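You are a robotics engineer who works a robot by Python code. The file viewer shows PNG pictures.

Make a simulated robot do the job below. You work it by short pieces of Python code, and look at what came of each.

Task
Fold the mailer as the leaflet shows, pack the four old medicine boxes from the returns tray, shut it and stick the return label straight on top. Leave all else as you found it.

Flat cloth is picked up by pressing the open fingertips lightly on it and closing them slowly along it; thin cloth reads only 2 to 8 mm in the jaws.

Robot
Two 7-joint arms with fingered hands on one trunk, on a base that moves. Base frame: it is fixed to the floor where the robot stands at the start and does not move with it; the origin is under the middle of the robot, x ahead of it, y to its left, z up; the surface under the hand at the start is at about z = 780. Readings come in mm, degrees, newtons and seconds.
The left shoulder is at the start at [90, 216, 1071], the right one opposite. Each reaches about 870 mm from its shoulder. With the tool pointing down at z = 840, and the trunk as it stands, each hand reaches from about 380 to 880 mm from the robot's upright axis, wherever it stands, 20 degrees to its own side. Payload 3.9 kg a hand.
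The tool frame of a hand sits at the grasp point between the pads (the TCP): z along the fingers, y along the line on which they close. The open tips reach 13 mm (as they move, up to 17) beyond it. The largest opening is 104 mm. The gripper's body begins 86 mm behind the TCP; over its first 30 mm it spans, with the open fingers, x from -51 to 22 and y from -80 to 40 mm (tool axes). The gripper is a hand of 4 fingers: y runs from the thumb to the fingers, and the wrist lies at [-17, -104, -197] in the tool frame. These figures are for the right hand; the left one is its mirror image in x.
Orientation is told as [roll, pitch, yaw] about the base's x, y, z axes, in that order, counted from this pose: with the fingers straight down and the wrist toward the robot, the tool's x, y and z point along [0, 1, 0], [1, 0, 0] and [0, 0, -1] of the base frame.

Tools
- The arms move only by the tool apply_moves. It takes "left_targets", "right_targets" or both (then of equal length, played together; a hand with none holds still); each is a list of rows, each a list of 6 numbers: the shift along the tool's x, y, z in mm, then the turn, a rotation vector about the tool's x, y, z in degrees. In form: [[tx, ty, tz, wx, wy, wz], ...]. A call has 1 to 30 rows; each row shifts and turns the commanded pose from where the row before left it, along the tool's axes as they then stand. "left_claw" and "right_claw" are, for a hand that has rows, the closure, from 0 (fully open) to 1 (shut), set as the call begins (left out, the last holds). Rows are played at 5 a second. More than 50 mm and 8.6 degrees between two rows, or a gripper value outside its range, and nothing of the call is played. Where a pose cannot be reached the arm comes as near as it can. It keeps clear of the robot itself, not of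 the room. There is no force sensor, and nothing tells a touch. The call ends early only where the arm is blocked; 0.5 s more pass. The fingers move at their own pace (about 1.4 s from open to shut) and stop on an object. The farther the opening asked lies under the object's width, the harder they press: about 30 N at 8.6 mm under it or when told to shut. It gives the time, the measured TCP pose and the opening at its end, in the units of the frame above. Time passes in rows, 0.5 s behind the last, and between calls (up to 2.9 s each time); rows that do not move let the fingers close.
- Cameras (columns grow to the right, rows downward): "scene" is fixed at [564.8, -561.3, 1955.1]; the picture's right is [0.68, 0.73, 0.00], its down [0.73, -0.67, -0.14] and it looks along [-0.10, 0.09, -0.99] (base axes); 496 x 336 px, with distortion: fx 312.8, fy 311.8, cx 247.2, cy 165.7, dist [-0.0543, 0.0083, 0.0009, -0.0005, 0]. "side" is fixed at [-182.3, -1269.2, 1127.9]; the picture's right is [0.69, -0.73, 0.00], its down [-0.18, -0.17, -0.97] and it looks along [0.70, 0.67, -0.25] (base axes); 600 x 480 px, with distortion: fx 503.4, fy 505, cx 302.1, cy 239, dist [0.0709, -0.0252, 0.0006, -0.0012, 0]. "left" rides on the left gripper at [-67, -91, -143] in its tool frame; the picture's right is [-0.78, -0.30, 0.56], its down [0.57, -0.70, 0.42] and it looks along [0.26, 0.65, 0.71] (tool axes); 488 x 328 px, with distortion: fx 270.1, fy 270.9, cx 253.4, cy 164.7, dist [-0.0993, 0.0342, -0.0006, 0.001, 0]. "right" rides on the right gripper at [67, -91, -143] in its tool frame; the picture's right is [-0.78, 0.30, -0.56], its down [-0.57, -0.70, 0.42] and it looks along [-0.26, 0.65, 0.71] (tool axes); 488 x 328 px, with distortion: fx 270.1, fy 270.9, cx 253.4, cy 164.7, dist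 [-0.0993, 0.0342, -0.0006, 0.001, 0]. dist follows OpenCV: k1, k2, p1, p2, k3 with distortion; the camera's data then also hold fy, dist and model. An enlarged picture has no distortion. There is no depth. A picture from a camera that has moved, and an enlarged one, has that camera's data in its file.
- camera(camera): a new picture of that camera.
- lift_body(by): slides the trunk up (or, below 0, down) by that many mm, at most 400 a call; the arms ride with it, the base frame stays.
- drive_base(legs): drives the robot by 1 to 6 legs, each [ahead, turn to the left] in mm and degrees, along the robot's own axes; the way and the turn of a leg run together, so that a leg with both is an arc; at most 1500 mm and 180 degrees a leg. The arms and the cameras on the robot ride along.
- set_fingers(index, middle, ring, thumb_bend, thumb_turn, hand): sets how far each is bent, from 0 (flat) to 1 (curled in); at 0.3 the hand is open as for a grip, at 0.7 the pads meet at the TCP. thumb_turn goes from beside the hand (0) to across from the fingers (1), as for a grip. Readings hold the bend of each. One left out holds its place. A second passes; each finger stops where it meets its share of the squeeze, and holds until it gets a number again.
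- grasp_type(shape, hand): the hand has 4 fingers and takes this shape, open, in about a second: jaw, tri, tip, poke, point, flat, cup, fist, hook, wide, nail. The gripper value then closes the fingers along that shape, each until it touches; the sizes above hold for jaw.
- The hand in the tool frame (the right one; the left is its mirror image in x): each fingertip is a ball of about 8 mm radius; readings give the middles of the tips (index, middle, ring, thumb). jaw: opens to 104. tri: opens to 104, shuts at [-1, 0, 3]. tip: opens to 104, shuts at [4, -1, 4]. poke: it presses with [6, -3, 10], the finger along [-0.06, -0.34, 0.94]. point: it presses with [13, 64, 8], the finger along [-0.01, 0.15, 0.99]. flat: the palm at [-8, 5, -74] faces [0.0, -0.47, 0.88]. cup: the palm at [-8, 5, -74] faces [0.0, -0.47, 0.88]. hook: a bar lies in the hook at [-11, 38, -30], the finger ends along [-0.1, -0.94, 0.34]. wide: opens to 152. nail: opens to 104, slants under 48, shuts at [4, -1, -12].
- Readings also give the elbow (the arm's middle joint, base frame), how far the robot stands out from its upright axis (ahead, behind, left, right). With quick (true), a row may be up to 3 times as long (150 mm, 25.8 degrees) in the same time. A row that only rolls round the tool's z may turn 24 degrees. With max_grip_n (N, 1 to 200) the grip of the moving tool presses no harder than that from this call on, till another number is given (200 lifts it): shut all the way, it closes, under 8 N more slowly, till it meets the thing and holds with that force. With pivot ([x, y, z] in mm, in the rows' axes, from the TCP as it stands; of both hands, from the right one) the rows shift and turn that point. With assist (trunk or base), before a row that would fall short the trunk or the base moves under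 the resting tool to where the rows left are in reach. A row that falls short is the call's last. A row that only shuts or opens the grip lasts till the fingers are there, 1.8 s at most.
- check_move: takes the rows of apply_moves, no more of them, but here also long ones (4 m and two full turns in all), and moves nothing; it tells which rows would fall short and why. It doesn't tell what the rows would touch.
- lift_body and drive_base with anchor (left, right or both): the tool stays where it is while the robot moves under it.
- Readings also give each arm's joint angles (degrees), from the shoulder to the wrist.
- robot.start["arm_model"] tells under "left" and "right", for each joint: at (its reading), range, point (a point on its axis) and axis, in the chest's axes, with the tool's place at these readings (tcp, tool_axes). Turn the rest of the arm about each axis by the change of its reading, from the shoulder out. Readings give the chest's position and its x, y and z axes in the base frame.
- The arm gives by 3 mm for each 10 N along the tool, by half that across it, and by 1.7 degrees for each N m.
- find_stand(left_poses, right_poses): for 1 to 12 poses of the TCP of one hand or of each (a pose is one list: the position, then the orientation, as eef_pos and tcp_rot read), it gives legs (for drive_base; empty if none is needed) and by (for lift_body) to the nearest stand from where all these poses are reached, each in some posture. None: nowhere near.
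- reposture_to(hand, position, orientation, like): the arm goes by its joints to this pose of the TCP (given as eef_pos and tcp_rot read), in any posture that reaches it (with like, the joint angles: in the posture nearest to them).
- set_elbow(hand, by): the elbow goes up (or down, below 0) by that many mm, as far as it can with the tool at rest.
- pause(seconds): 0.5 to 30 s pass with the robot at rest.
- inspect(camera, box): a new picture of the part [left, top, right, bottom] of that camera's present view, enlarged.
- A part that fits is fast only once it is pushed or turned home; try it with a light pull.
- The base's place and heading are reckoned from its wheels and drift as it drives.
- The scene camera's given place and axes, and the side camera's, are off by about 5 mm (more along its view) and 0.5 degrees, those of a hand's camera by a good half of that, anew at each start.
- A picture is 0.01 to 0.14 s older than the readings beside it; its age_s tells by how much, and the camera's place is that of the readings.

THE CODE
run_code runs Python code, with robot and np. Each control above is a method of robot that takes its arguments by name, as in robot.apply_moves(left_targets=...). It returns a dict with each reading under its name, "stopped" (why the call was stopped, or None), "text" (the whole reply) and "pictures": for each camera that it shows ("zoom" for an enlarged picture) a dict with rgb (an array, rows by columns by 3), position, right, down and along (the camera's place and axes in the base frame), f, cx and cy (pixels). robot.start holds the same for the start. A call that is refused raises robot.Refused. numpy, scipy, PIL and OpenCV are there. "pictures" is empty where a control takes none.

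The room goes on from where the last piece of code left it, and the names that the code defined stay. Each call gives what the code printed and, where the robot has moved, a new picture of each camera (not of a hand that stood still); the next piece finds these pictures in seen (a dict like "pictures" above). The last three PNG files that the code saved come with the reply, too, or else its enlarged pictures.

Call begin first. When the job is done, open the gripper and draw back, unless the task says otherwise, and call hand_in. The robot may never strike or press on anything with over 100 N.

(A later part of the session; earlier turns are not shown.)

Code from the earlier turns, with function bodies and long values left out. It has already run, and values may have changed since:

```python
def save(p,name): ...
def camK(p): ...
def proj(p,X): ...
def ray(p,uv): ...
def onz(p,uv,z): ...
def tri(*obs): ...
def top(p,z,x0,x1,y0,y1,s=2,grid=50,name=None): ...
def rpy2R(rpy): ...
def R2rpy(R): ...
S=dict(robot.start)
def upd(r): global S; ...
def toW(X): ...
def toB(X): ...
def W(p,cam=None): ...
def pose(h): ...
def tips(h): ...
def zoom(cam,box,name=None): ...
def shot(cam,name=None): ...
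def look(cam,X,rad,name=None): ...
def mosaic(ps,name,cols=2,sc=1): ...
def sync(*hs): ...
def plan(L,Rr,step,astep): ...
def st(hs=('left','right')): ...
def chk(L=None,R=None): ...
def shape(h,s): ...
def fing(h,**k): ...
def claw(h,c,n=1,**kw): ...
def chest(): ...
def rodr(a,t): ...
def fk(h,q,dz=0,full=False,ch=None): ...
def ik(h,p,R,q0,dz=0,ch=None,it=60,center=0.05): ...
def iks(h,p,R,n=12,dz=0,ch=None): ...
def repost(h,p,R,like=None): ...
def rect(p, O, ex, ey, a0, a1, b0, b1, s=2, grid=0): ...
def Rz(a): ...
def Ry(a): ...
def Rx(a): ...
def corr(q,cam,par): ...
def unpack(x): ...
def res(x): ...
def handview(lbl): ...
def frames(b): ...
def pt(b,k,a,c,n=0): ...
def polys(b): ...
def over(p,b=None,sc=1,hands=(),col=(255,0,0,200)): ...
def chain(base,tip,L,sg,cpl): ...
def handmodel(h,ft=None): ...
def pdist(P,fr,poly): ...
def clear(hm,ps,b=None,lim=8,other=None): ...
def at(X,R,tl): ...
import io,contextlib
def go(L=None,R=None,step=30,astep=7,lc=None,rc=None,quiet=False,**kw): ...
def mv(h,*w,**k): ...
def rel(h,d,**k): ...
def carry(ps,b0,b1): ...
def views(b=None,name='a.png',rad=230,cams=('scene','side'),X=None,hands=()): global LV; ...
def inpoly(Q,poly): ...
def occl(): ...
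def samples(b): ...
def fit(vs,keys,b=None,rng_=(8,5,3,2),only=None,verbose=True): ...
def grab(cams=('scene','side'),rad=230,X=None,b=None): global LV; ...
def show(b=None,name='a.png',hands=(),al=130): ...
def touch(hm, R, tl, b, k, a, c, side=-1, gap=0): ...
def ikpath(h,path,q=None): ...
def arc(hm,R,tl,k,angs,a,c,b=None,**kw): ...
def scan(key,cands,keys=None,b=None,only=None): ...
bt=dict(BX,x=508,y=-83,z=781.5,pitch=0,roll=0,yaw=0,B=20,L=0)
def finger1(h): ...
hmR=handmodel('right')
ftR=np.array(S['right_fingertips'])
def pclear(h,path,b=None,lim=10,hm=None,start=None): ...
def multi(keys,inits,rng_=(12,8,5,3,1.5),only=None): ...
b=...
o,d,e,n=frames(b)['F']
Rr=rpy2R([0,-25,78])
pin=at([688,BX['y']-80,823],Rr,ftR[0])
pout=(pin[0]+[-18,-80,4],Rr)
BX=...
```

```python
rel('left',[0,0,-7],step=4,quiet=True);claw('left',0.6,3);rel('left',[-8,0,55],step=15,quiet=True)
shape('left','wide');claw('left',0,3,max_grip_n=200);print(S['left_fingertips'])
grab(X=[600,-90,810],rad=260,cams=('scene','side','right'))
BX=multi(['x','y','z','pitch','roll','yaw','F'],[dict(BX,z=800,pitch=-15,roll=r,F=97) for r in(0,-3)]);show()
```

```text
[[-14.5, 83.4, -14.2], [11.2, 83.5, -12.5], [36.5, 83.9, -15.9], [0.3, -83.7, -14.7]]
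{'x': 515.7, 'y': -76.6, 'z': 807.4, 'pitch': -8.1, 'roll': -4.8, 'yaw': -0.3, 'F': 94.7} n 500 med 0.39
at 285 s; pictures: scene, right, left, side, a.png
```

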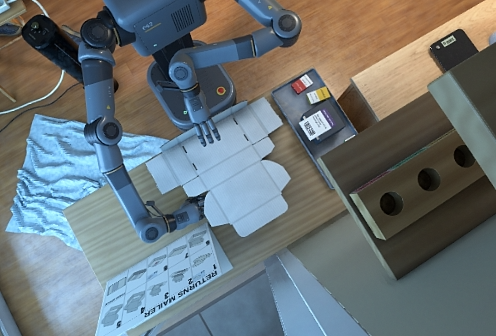

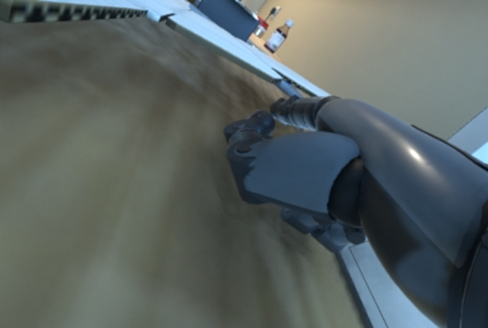

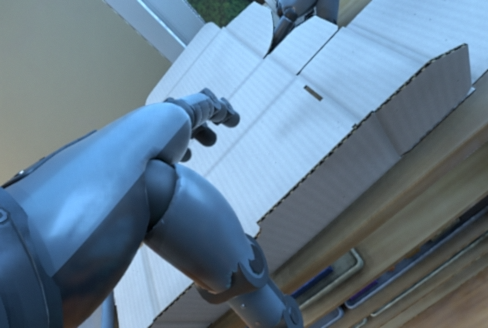

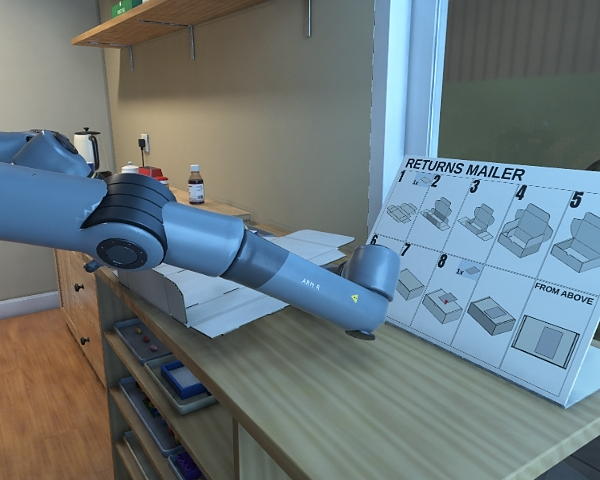

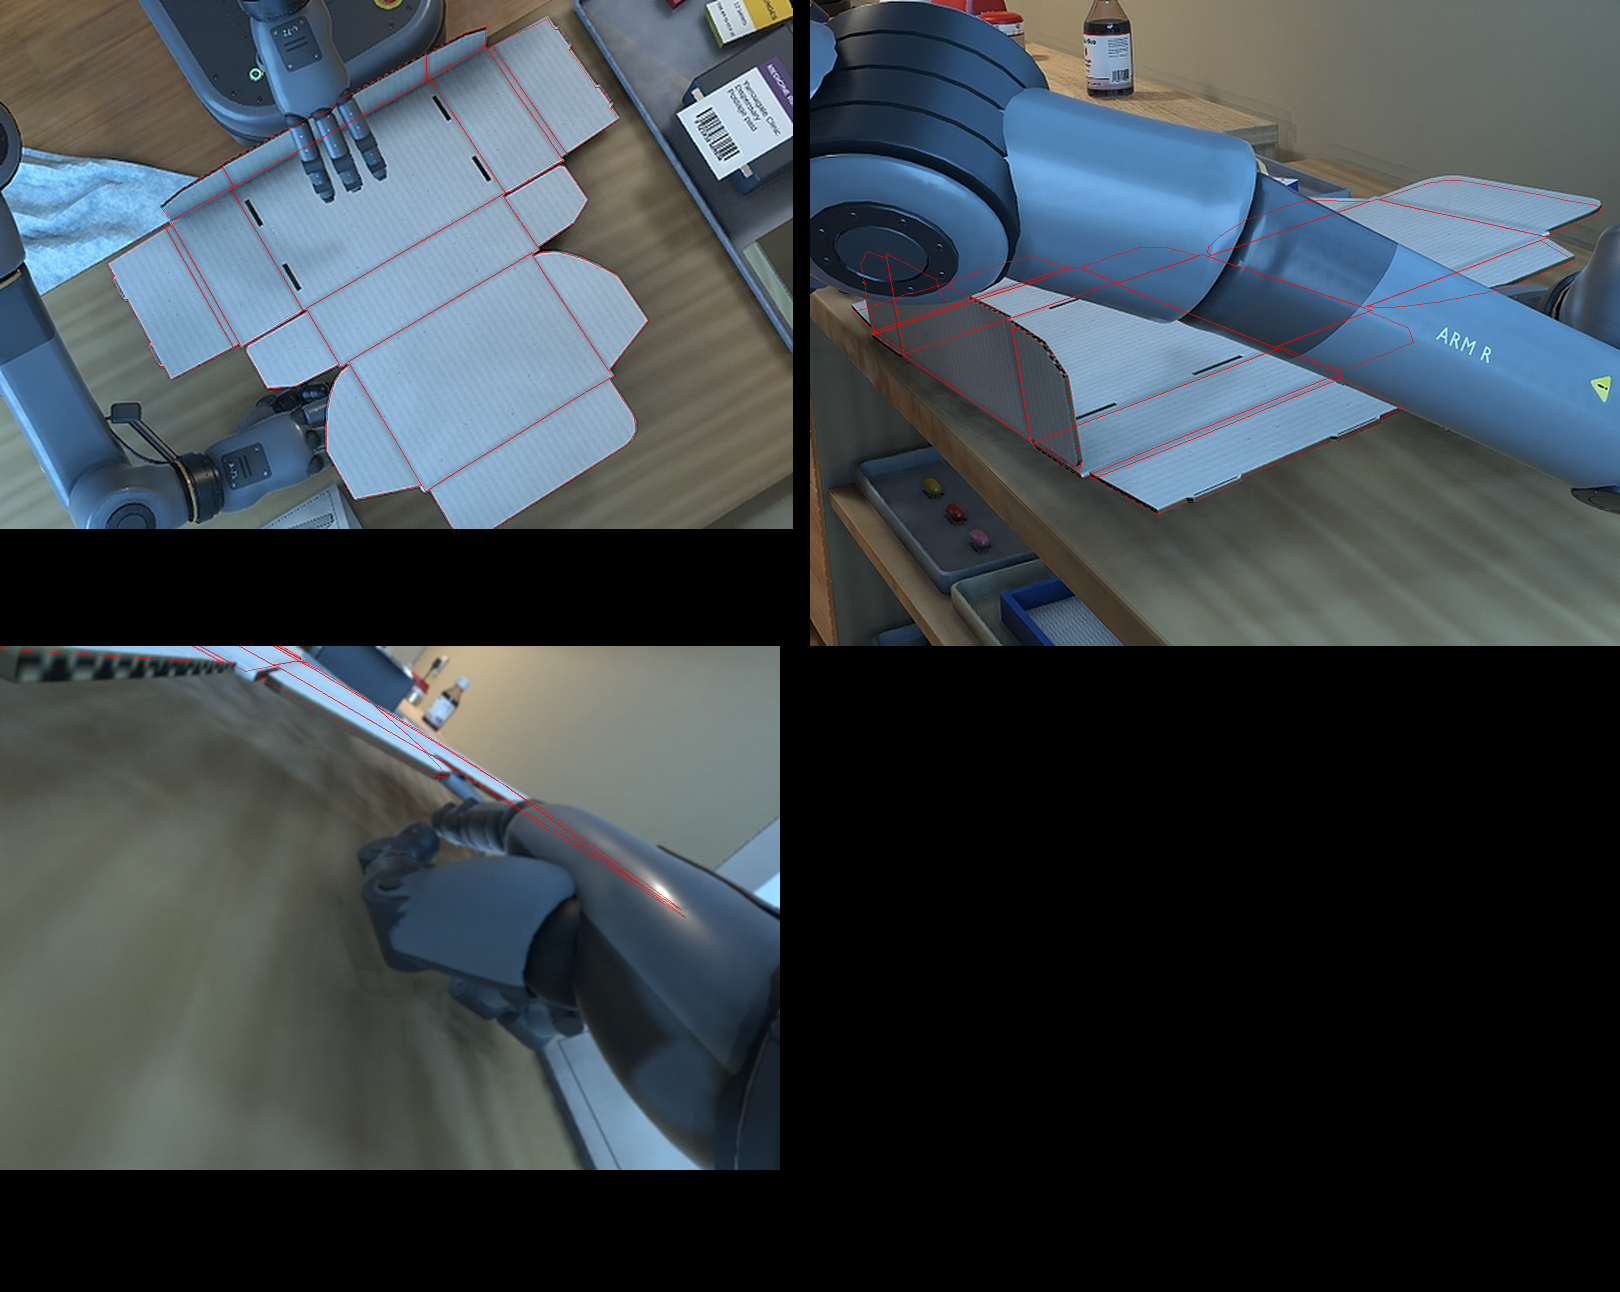

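```python
st();print(S['right_fingertips'],S['right_shape'],tips('right')[0])
```

```text
left p [436.  -84.4 868.1] rpy [ 0. -6. -9.] err [ 1.   0.6 -1.9] [0.3 0.2 0.1] w 151.4 bend [0.14, 0.16, 0.12, 0.0, 0.96] q [ 80  36 -78 132  41 -96 101]
right p [ 687.1 -243.3  762.6] rpy [ -0. -25.  78.] err [-1.7 -0.7  1.6] [-0.1 -0.1 -0.3] w 45.2 bend [0.05, 1.0, 1.0, 1.0, 0.51] q [  73   47 -120   32   22   75   63]
[[16.3, 90.1, -16.9], [-10.6, -7.1, -56.2], [-30.0, -9.9, -60.6], [31.0, 35.0, -38.8]] fingers [ 687.04161269 -166.91171148  815.83854292]
at 285 s; pictures: none, as the robot has not moved
```

```python
fing('right',index=0.0);print(S['right_fingertips'][0])
grab(X=[600,-90,810],rad=260,cams=('scene','side','right'))
BX=multi(['x','y','z','pitch','roll','yaw','F'],[dict(BX,z=z,pitch=p_,F=97) for z,p_ in((807,-8),(805,-11))])
bt=dict(BX,z=781.5,pitch=0,roll=0,F=97,B=25,x=BX['x']+2,y=BX['y']-2,DR=10)
hmW=handmodel('left');ftW=np.array(S['left_fingertips'])
Rh=rpy2R([0,6,0]);hold=at(pt(bt,'base',0,-55,9),Rh,ftW[1]);print(clear(hmW,hold,bt))
sync('left');mv('left',(hold[0]+[0,0,55],Rh),quiet=True);sync('left')
mv('left',(hold[0]+[0,0,-5],Rh),step=6);print(tips('left')[:,2],tips('right')[0],S['right_bend'])
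grab(X=[600,-90,830],rad=260,cams=('scene','side','right'))
BX=multi(['x','y','yaw','F','B','L','DR'],[dict(bt,B=B) for B in(18,25,32)]);show()
```

```text
[15.6, 88.7, -16.5]
{'x': 515.5, 'y': -76.4, 'z': 808.3, 'pitch': -8.6, 'roll': -4.8, 'yaw': -0.2, 'F': 94.7} n 482 med 0.29
{'base': ('midT', -0.5), 'table': ('midT', 2.5)}
left p [ 433.6 -143.2  785. ] rpy [ 0.  4. -0.] err [0.6 1.3 3.2] [ 0.3 -1.5 -0.1] w 151.4 bend [0.14, 0.14, 0.12, 0.0, 0.96] q [ 79  20 -83 113  46 -95 108]
[792.53685607 792.34745383 794.45857374 806.22307618] [ 687.42528672 -166.55401211  812.17731854] [0.07, 1.0, 1.0, 1.0, 0.51]
{'x': 518.5, 'y': -72.8, 'yaw': 0.7, 'F': 93.0, 'B': 31.5, 'L': -2.1, 'DR': 21.4} n 476 med 0.5
at 291 s; pictures: scene, right, left, side, a.png
```

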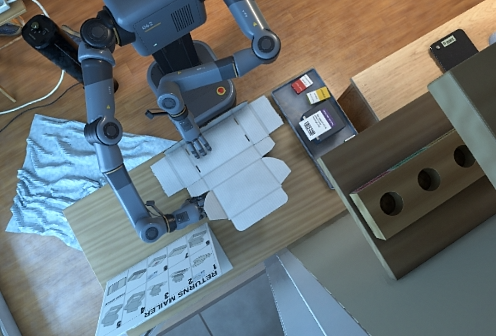

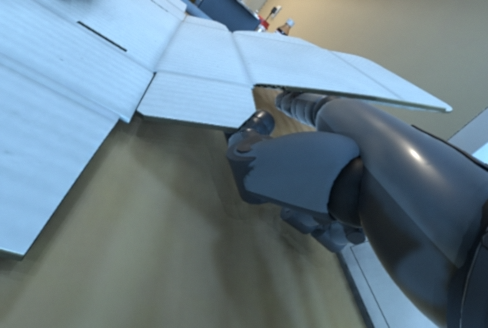

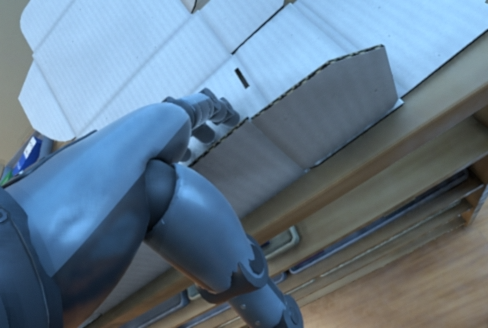

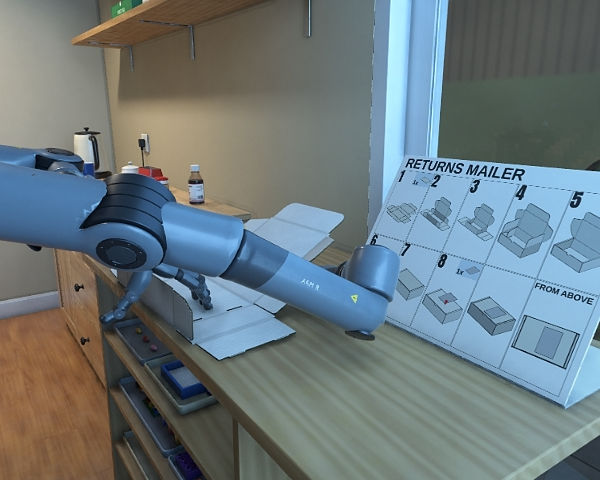

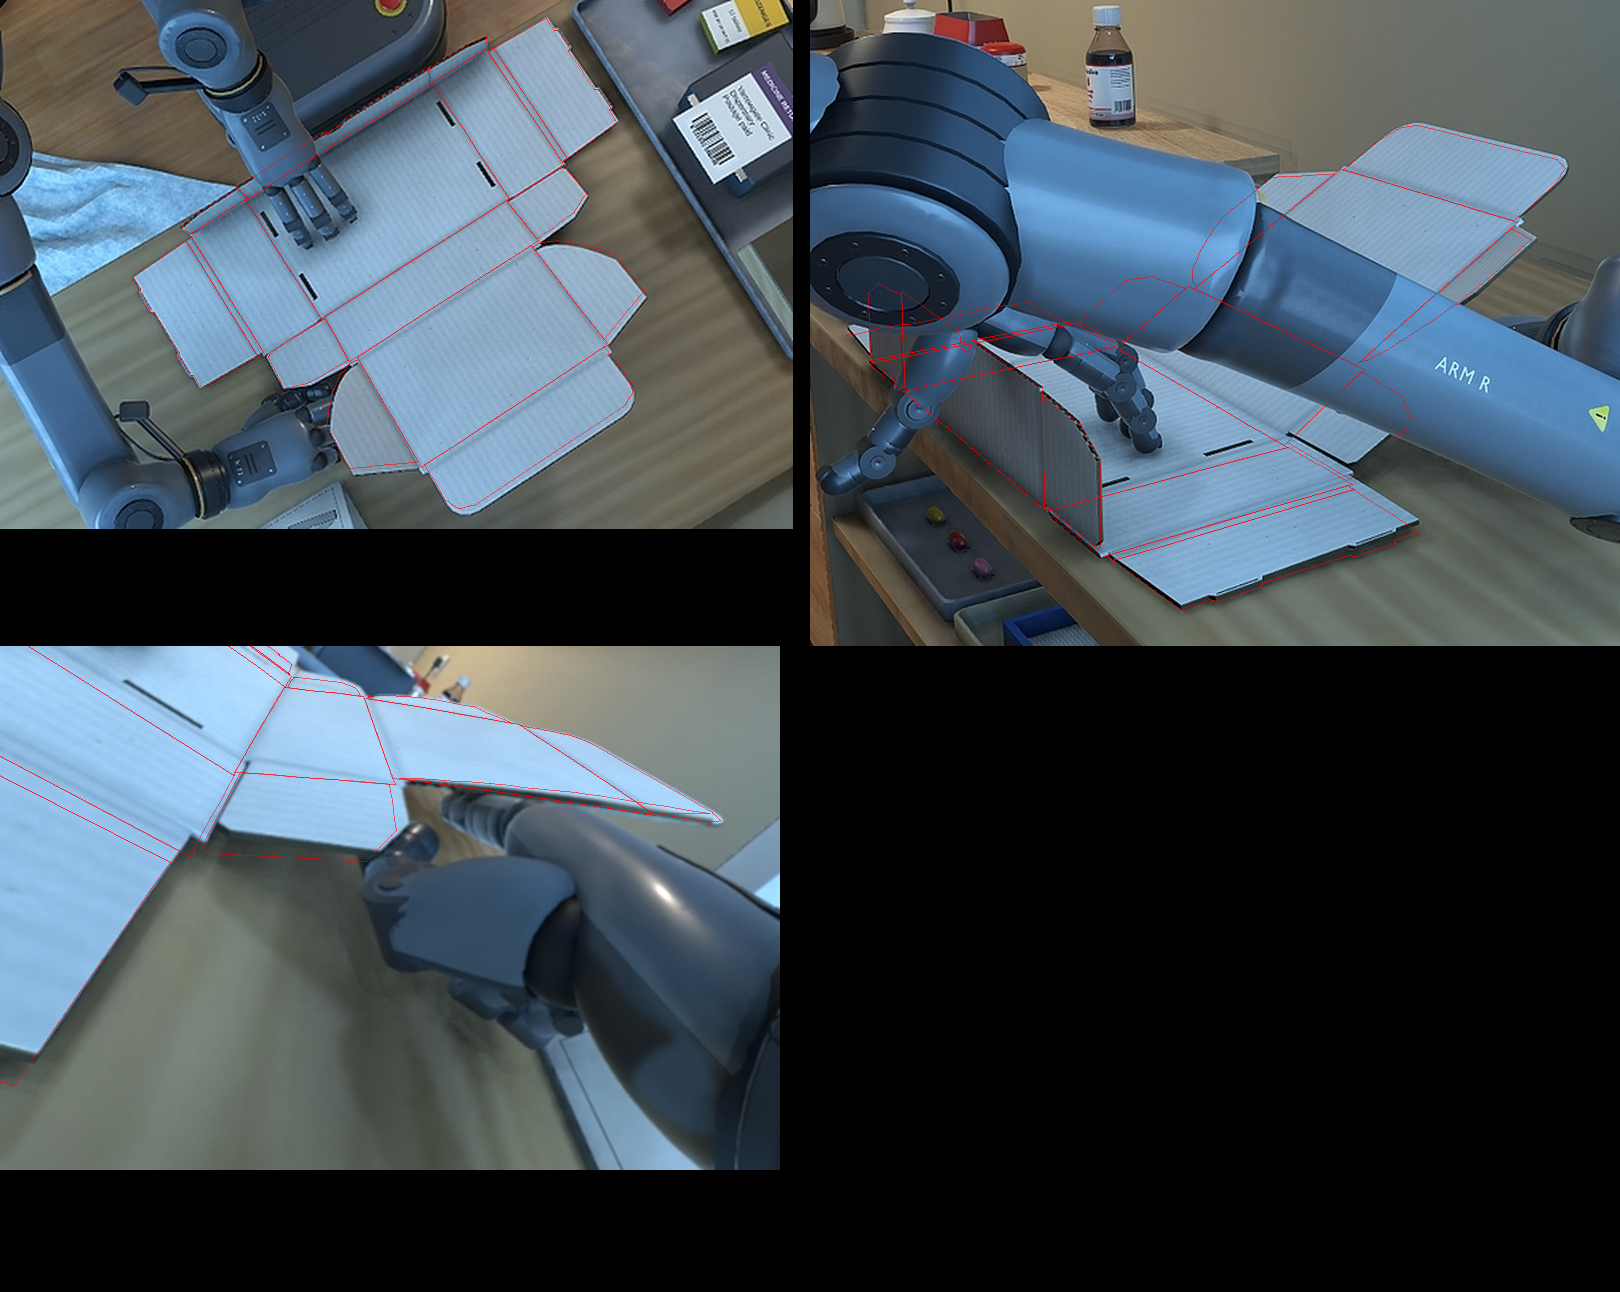

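```python
rel('left',[0,0,-4],step=4)
BX.update(F=97,L=8,DR=20)
ft2=ftR.copy();ft2[0]=[16,92,-20];hm2=handmodel('right',ft2)
pathB=[]
for B,pit,yaw,aL in[(40,-25,80,35),(55,-20,83,38),(70,-12,86,40),(85,-5,88,40),(100,0,90,38),(112,5,92,36),(122,8,94,35)]:
    b=dict(BX,B=B,L=10);R=rpy2R([0,pit,yaw]);p=touch(hm2,R,ft2[0],b,'L',aL,-85);pathB.append(p)
    print(B,(p[0]+R@ft2[0]).round(),clear(hm2,p,b,other=(hmW,pose('left'))),clear(hmW,pose('left'),b,lim=20))
print(chk(R=pathB))
```

```text
left p [ 435.4 -143.7  784.1] rpy [0. 4. 0.] err [2.4 0.9 6.3] [ 0.3 -2.   0.1] w 151.4 bend [0.14, 0.15, 0.12, 0.0, 0.96] q [ 78  20 -83 113  45 -95 108]
40 [ 686. -156.  837.] {'L': ('idx2', -0.2), 'DR': ('idx1', -1.0)} {'base': ('midT', -0.2), 'F': ('palm', 6.2), 'table': ('midT', 2.8)}
55 [ 666. -156.  863.] {'L': ('idx2', -0.0), 'DR': ('idx2', -0.1)} {'base': ('midT', -0.2), 'F': ('palm', 6.2), 'table': ('midT', 2.8)}
70 [ 637. -156.  882.] {'L': ('idx2', -0.4), 'DR': ('thT', -3.7)} {'base': ('midT', -0.2), 'F': ('palm', 6.2), 'table': ('midT', 2.8)}
85 [ 606. -157.  889.] {'L': ('idxT', -0.0), 'DR': ('thT', -3.7)} {'base': ('midT', -0.2), 'F': ('palm', 6.2), 'table': ('midT', 2.8)}
100 [ 578. -157.  887.] {'L': ('idxT', -0.0), 'DR': ('thT', 3.6)} {'base': ('midT', -0.2), 'F': ('palm', 6.2), 'table': ('midT', 2.8)}
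112 [ 558. -157.  880.] {'L': ('idxT', -0.0)} {'base': ('midT', -0.2), 'F': ('palm', 6.2), 'table': ('midT', 2.8)}
122 [ 542. -157.  871.] {'L': ('idxT', -0.0)} {'base': ('midT', -0.2), 'F': ('palm', 6.2), 'T': ('wrist2', 15.2), 'table': ('midT', 2.8)}
every row is in reach
right fingertips at the last pose, as now bent (base frame): [[338.0, -585.0, 871.0], [352.0, -680.0, 922.0], [371.0, -685.0, 927.0], [316.0, -636.0, 898.0]]
at 291 s; pictures: scene, side
```

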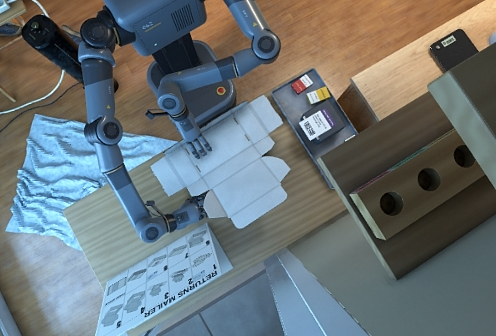

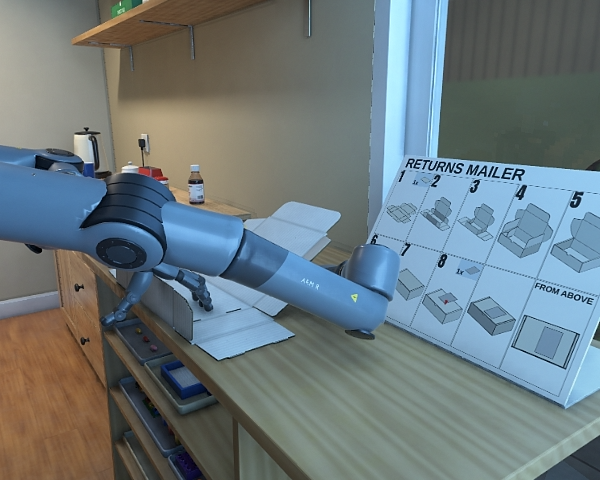

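```python
mv('right',*pathB[:5],step=10,astep=3);st(['left'])
grab(X=[560,-90,900],rad=230,cams=('scene','side','right'))
BX=multi(['x','y','yaw','F','B','L','DR'],[dict(BX,B=B,L=L,DR=10) for B in(90,100) for L in(3,12)]);show()
```

```text
right p [ 593.3 -247.5  868.6] rpy [-0. -0. 90.] err [-0.8  1.5  1.7] [ 0.1 -0.2 -0.3] w 54.6 bend [0.03, 1.0, 1.0, 0.93, 0.44] q [ 103   71 -125   73  -16   67   80]
left p [ 434.8 -143.5  784.5] rpy [0. 4. 0.] err [1.9 1.1 6.7] [ 0.4 -2.1  0.2] w 151.3 bend [0.14, 0.16, 0.12, 0.0, 0.96] q [ 79  20 -83 113  45 -95 108]
{'x': 515.5, 'y': -71.7, 'yaw': 1.2, 'F': 94.8, 'B': 102.0, 'L': 5.1, 'DR': 18.1} n 530 med 0.41
at 296 s; pictures: scene, right, side, a.png
```

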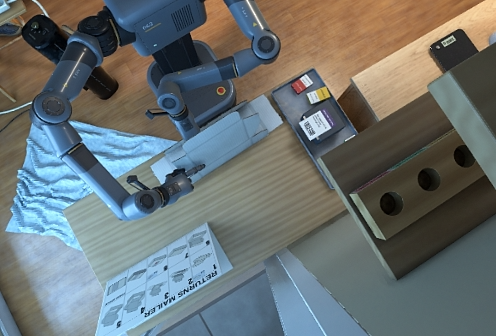

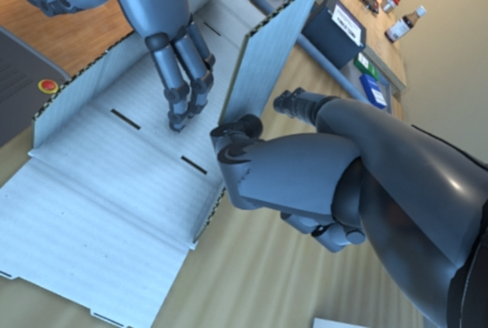

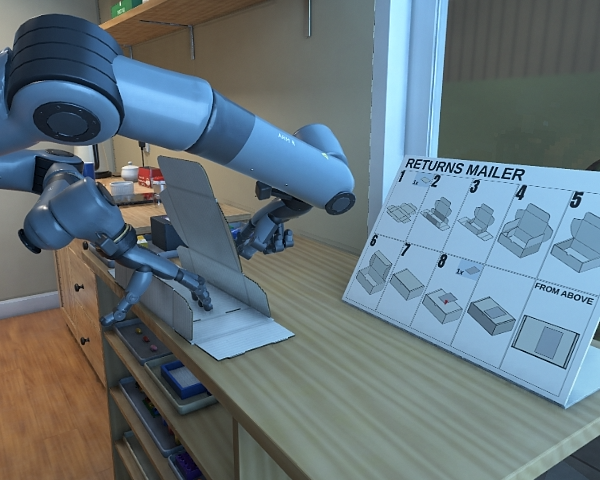

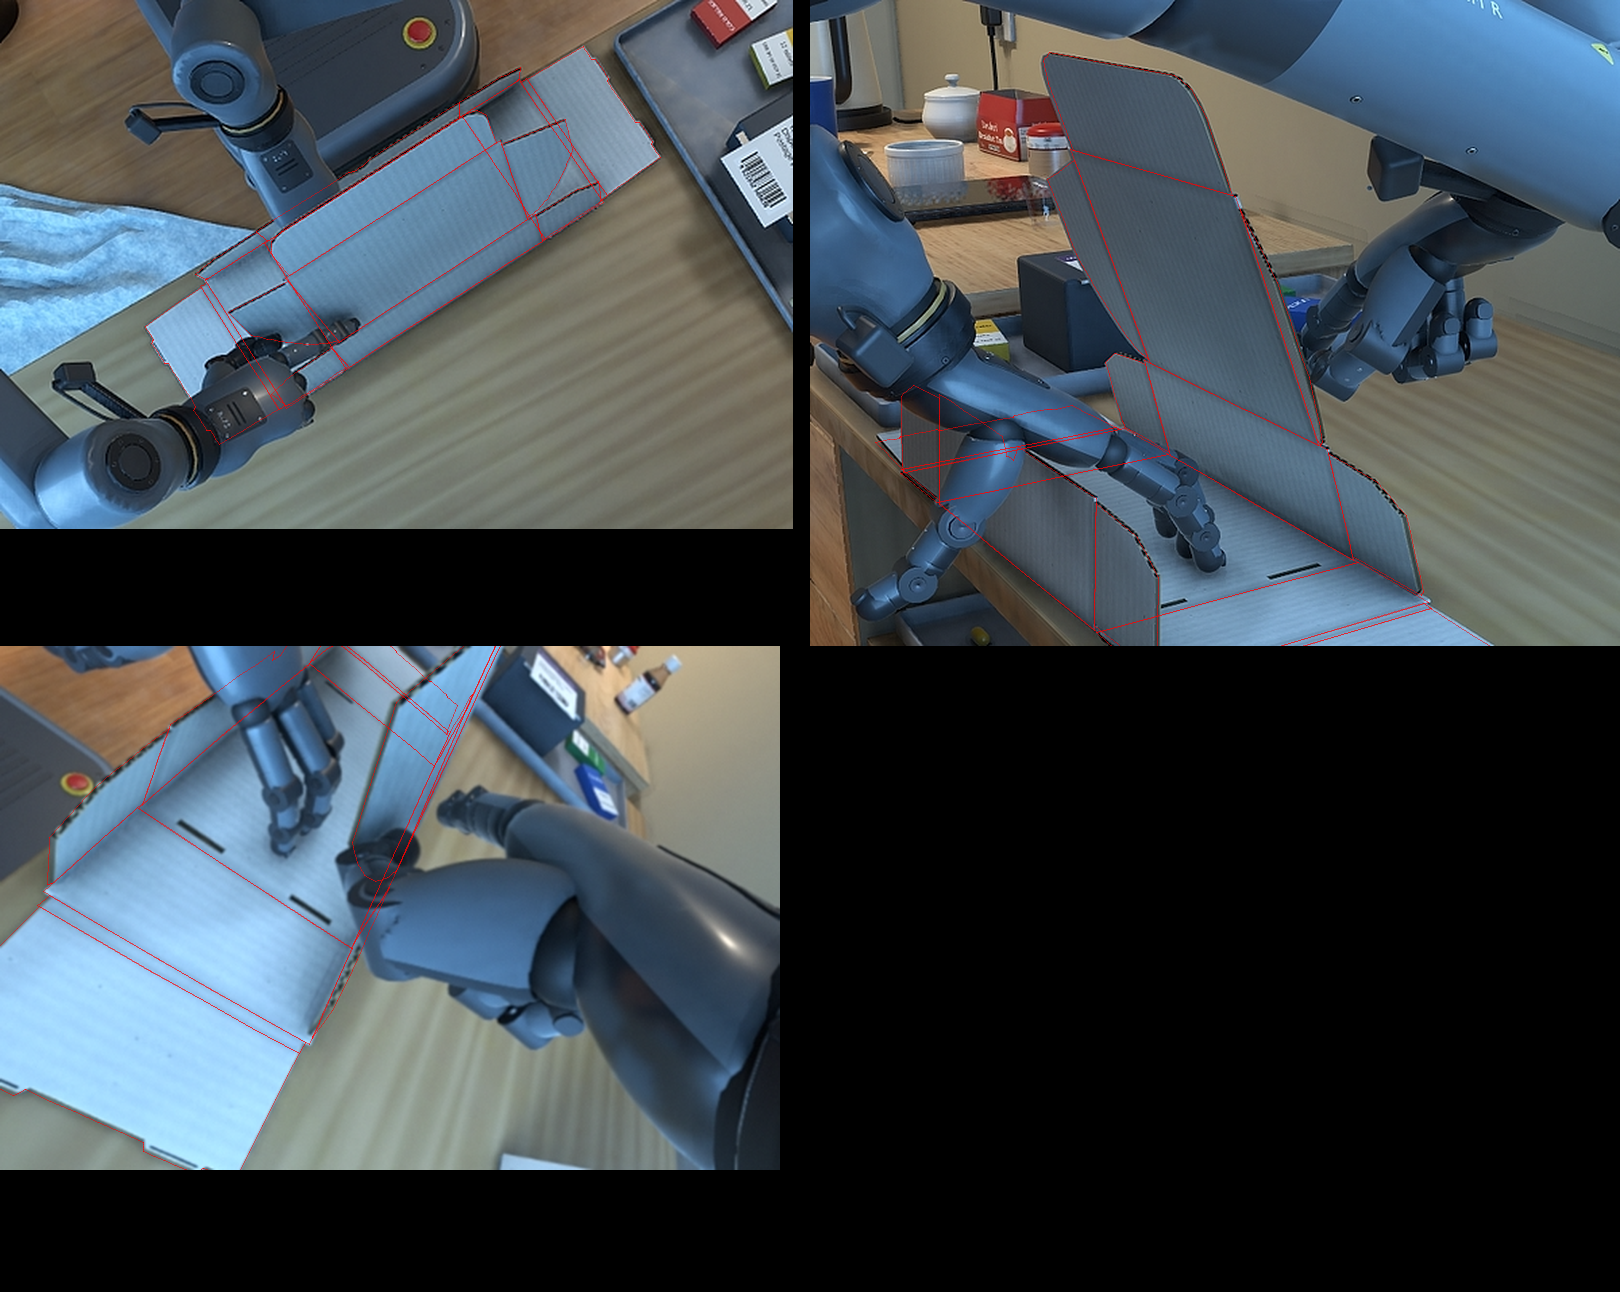

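```python
mv('right',*pathB[5:],step=8,astep=3);st(['left'])
grab(X=[530,-90,880],rad=230,cams=('scene','side','right'))
b=multi(['x','y','yaw','F','B','L','DR'],[dict(BX,B=B,L=L,DR=8) for B in(116,123) for L in(5,10)]);show(b,'b.png')
upd(robot.pause(seconds=2))
mv('right',pathB[5],pathB[4],(pathB[3][0]+[25,0,0],pathB[4][1]),step=10,astep=3)
grab(X=[560,-90,900],rad=230,cams=('scene','side','right'))
BX=multi(['x','y','yaw','F','B','L','DR'],[dict(b,B=B,L=0,DR=0) for B in(82,88,94)]);show()
```

```text
right p [ 563.  -250.7  865.7] rpy [-0.  8. 93.] err [-1.4 -0.7  1.6] [ 0.  -0.1 -0.6] w 56.1 bend [0.0, 1.0, 1.0, 1.0, 0.51] q [ 106   74 -124   80  -28   66   86]
left p [ 434.8 -143.5  784.2] rpy [0. 4. 0.] err [1.9 1.1 6.4] [ 0.3 -2.1  0.2] w 151.4 bend [0.14, 0.16, 0.12, 0.0, 0.96] q [ 78  20 -83 113  45 -95 108]
{'x': 515.5, 'y': -72.1, 'yaw': 1.1, 'F': 94.7, 'B': 119.4, 'L': 4.5, 'DR': 7.6} n 564 med 0.43
right p [ 641.7 -245.2  862.7] rpy [ 0.  0. 90.] err [-2.   1.9  1.2] [-0.1  0.1 -0.3] w 54.1 bend [0.01, 1.0, 1.0, 1.0, 0.51] q [  96   60 -120   55  -14   74   80]
{'x': 515.2, 'y': -71.4, 'yaw': 1.2, 'F': 94.9, 'B': 85.2, 'L': 2.5, 'DR': 6.9} n 613 med 0.44
at 302 s; pictures: scene, right, side, b.png, a.png
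```

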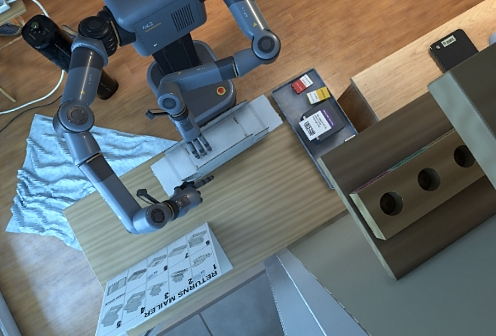

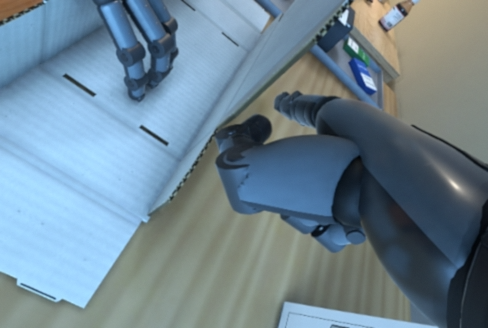

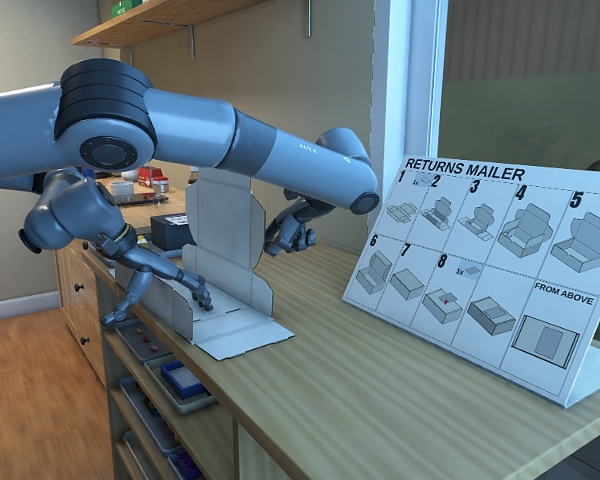

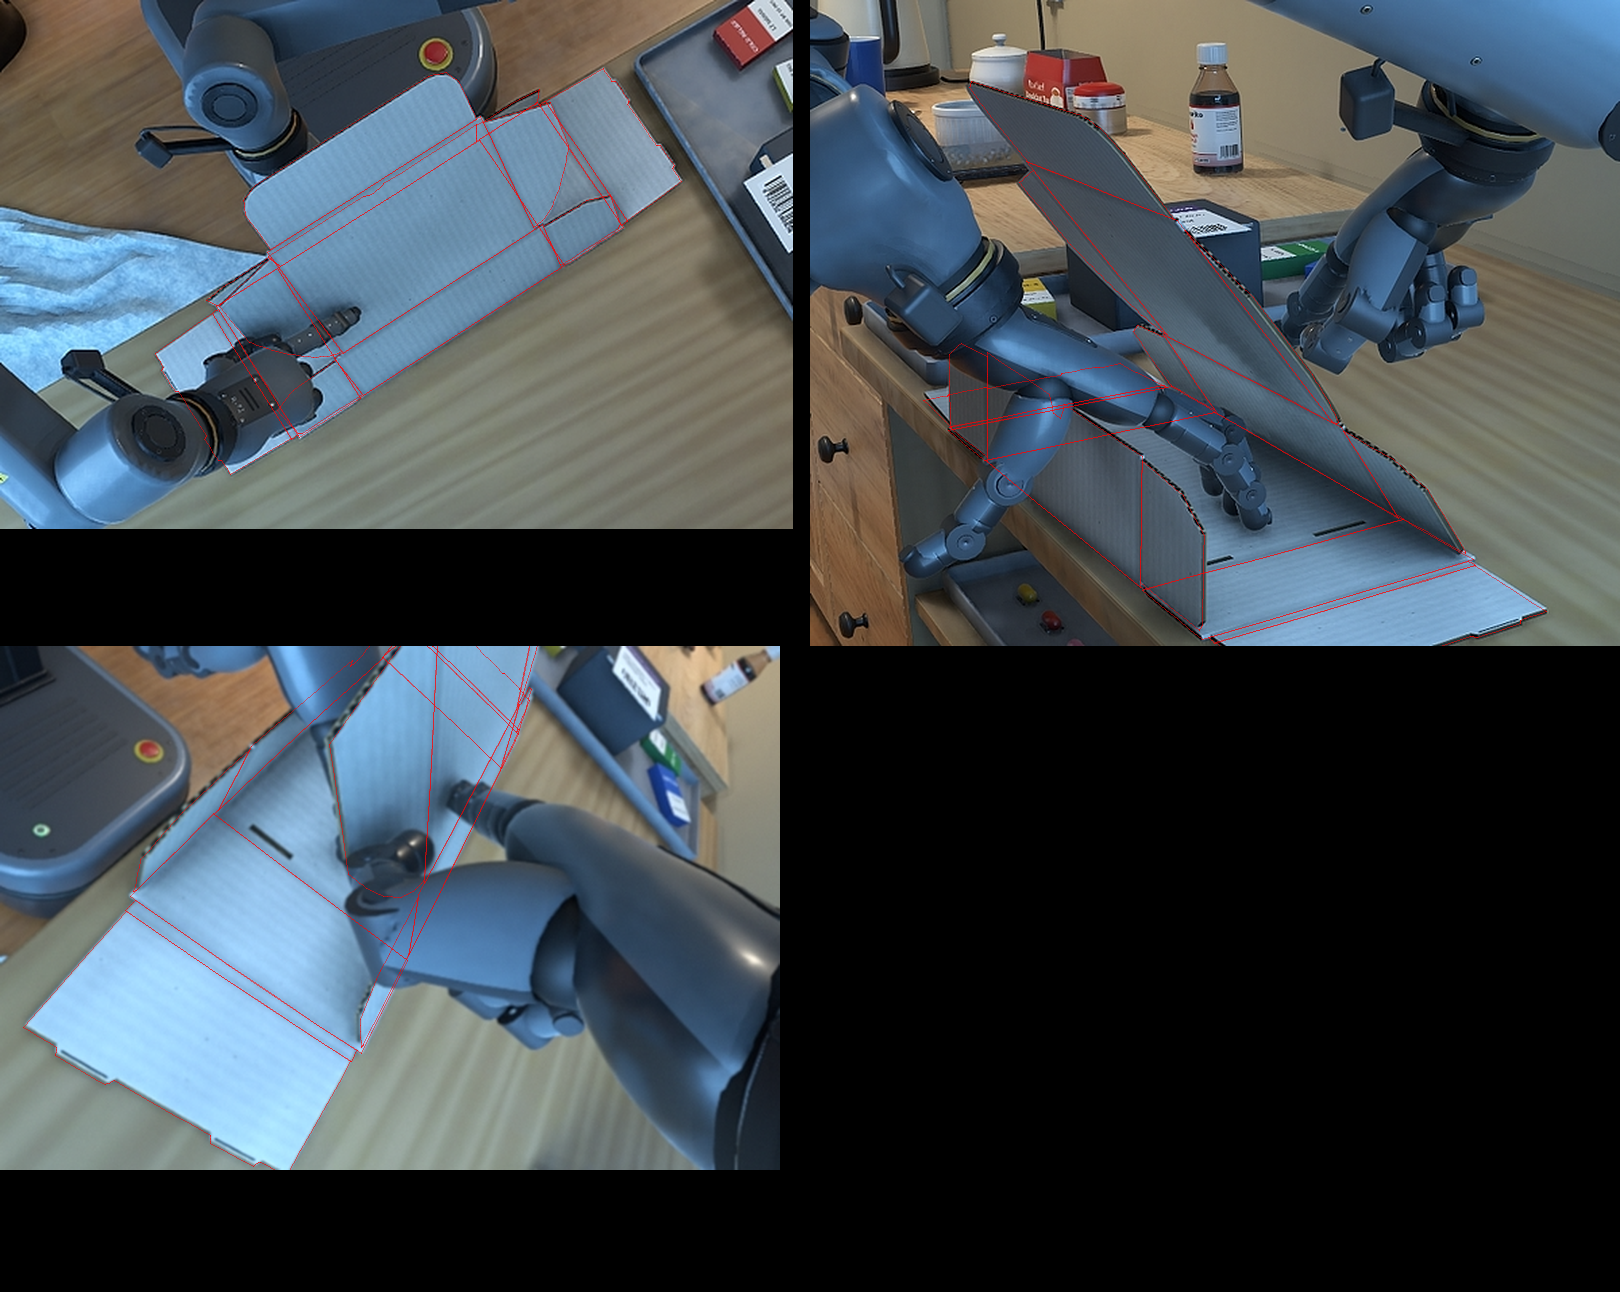

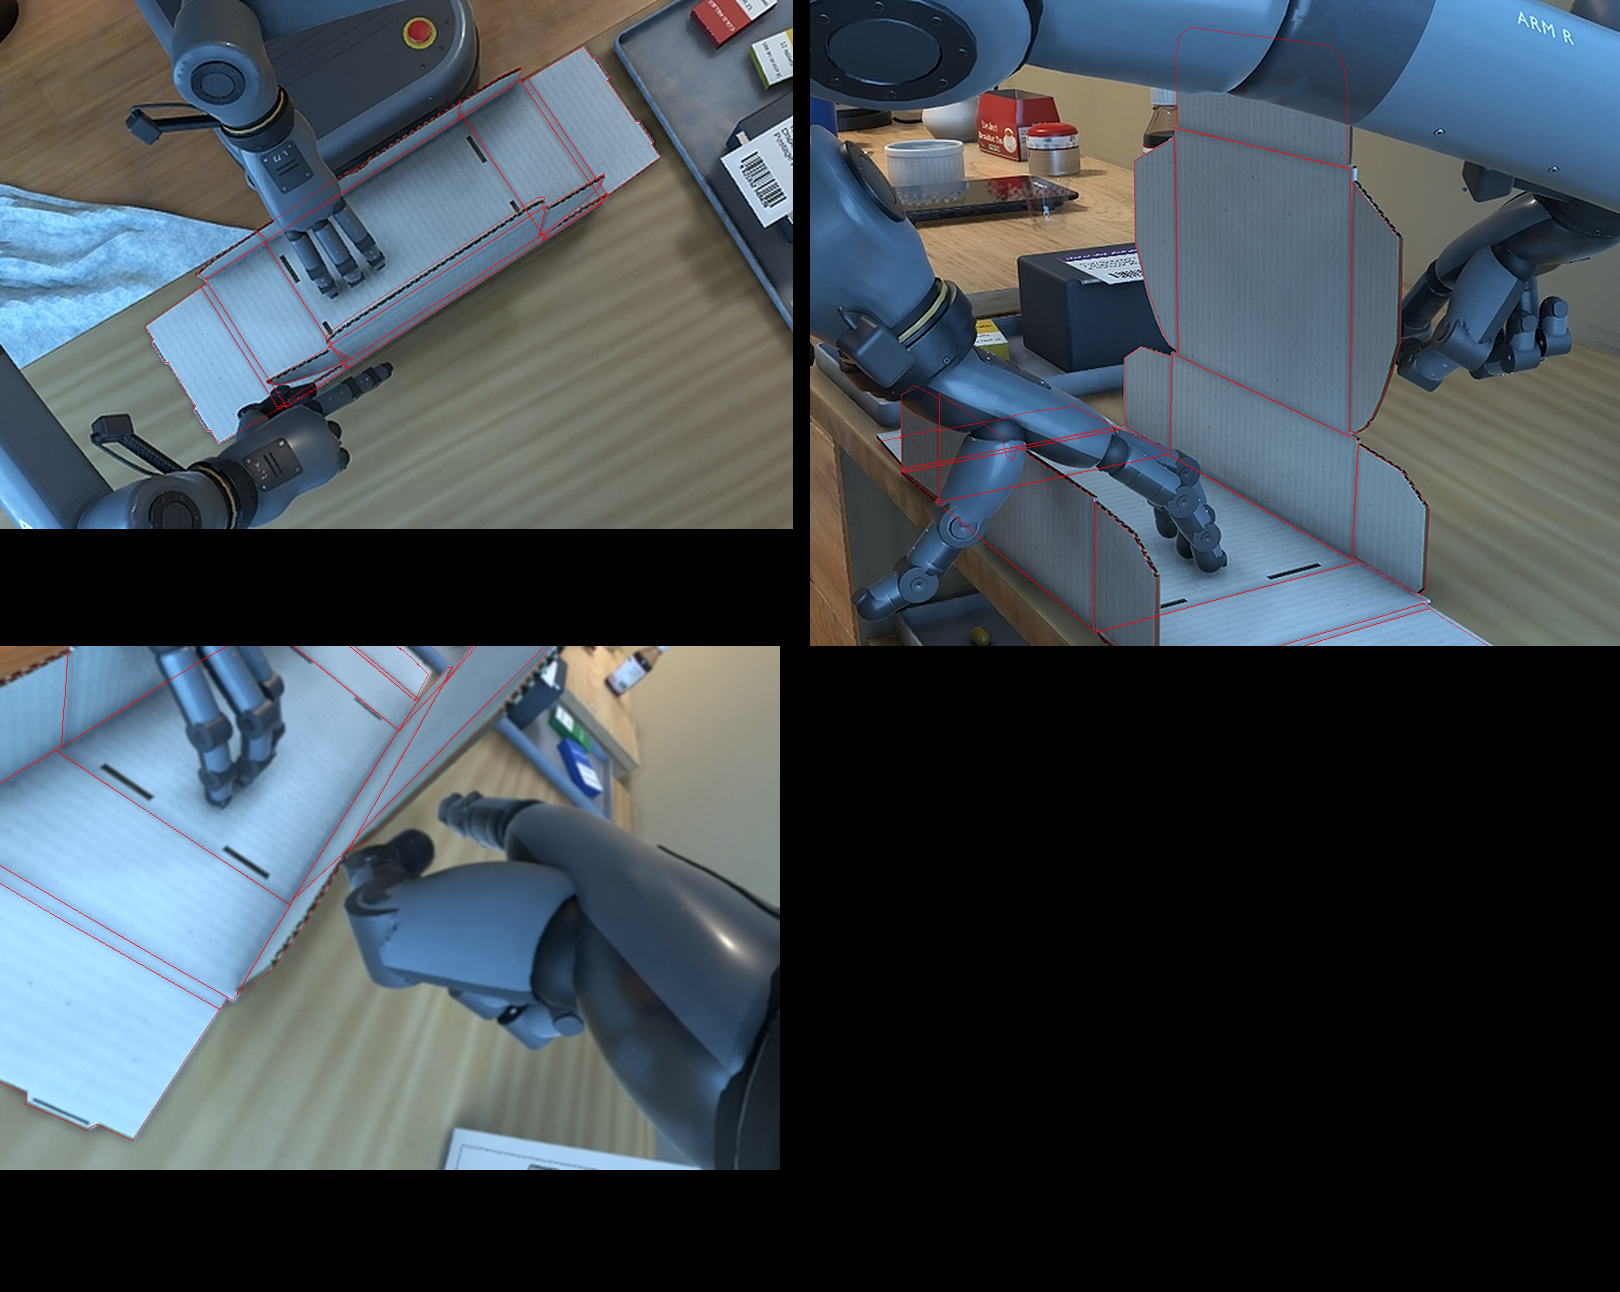

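```python
print(clear(hmW,pose('left'),dict(BX,B=125,L=5),lim=25))
R=pathB[-1][1];p2=(pathB[-1][0]+np.array([-0.83,0,-0.56])*11.5,R)
mv('right',pathB[4],pathB[5],pathB[6],step=15,astep=4,quiet=True);mv('right',p2,step=5)
grab(X=[530,-90,880],rad=230,cams=('scene','side','right'))
b=multi(['x','y','yaw','F','B','L','DR'],[dict(BX,B=B,L=5,DR=8) for B in(121,126)])
upd(robot.pause(seconds=2))
mv('right',pathB[5],pathB[4],(pathB[3][0]+[35,-20,0],pathB[4][1]),step=10,astep=3)
grab(X=[560,-90,900],rad=230,cams=('scene','side','right'))
BX=multi(['x','y','yaw','F','B','L','DR'],[dict(b,B=B,L=2,DR=5) for B in(86,92)]);show()
```

```text
{'base': ('midT', 0.1), 'F': ('palm', 8.4), 'B': ('mid2', 23.8), 'L': ('mid1', 17.0), 'T': ('wrist2', 16.6), 'SR': ('idxT', 23.0), 'table': ('midT', 3.1)}
right p [ 553.9 -248.9  860. ] rpy [-0.  8. 94.] err [-0.9  1.2  2.3] [ 0.1 -0.1 -0.4] w 57.5 bend [0.0, 1.0, 1.0, 1.0, 0.51] q [ 105   76 -122   82  -30   65   87]
{'x': 515.5, 'y': -72.3, 'yaw': 1.2, 'F': 94.7, 'B': 126.3, 'L': 2.7, 'DR': 7.7} n 514 med 0.4
right p [ 654.  -267.3  861.4] rpy [ 0.  0. 90.] err [ 0.3 -0.2 -0.1] [-0.3  0.3 -0.3] w 55.6 bend [0.0, 1.0, 1.0, 1.0, 0.51] q [  93   58 -120   46  -13   78   77]
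{'x': 515.6, 'y': -71.9, 'yaw': 1.2, 'F': 94.5, 'B': 97.1, 'L': -16.6, 'DR': -0.0} n 550 med 0.43
at 310 s; pictures: scene, right, side, a.png
```

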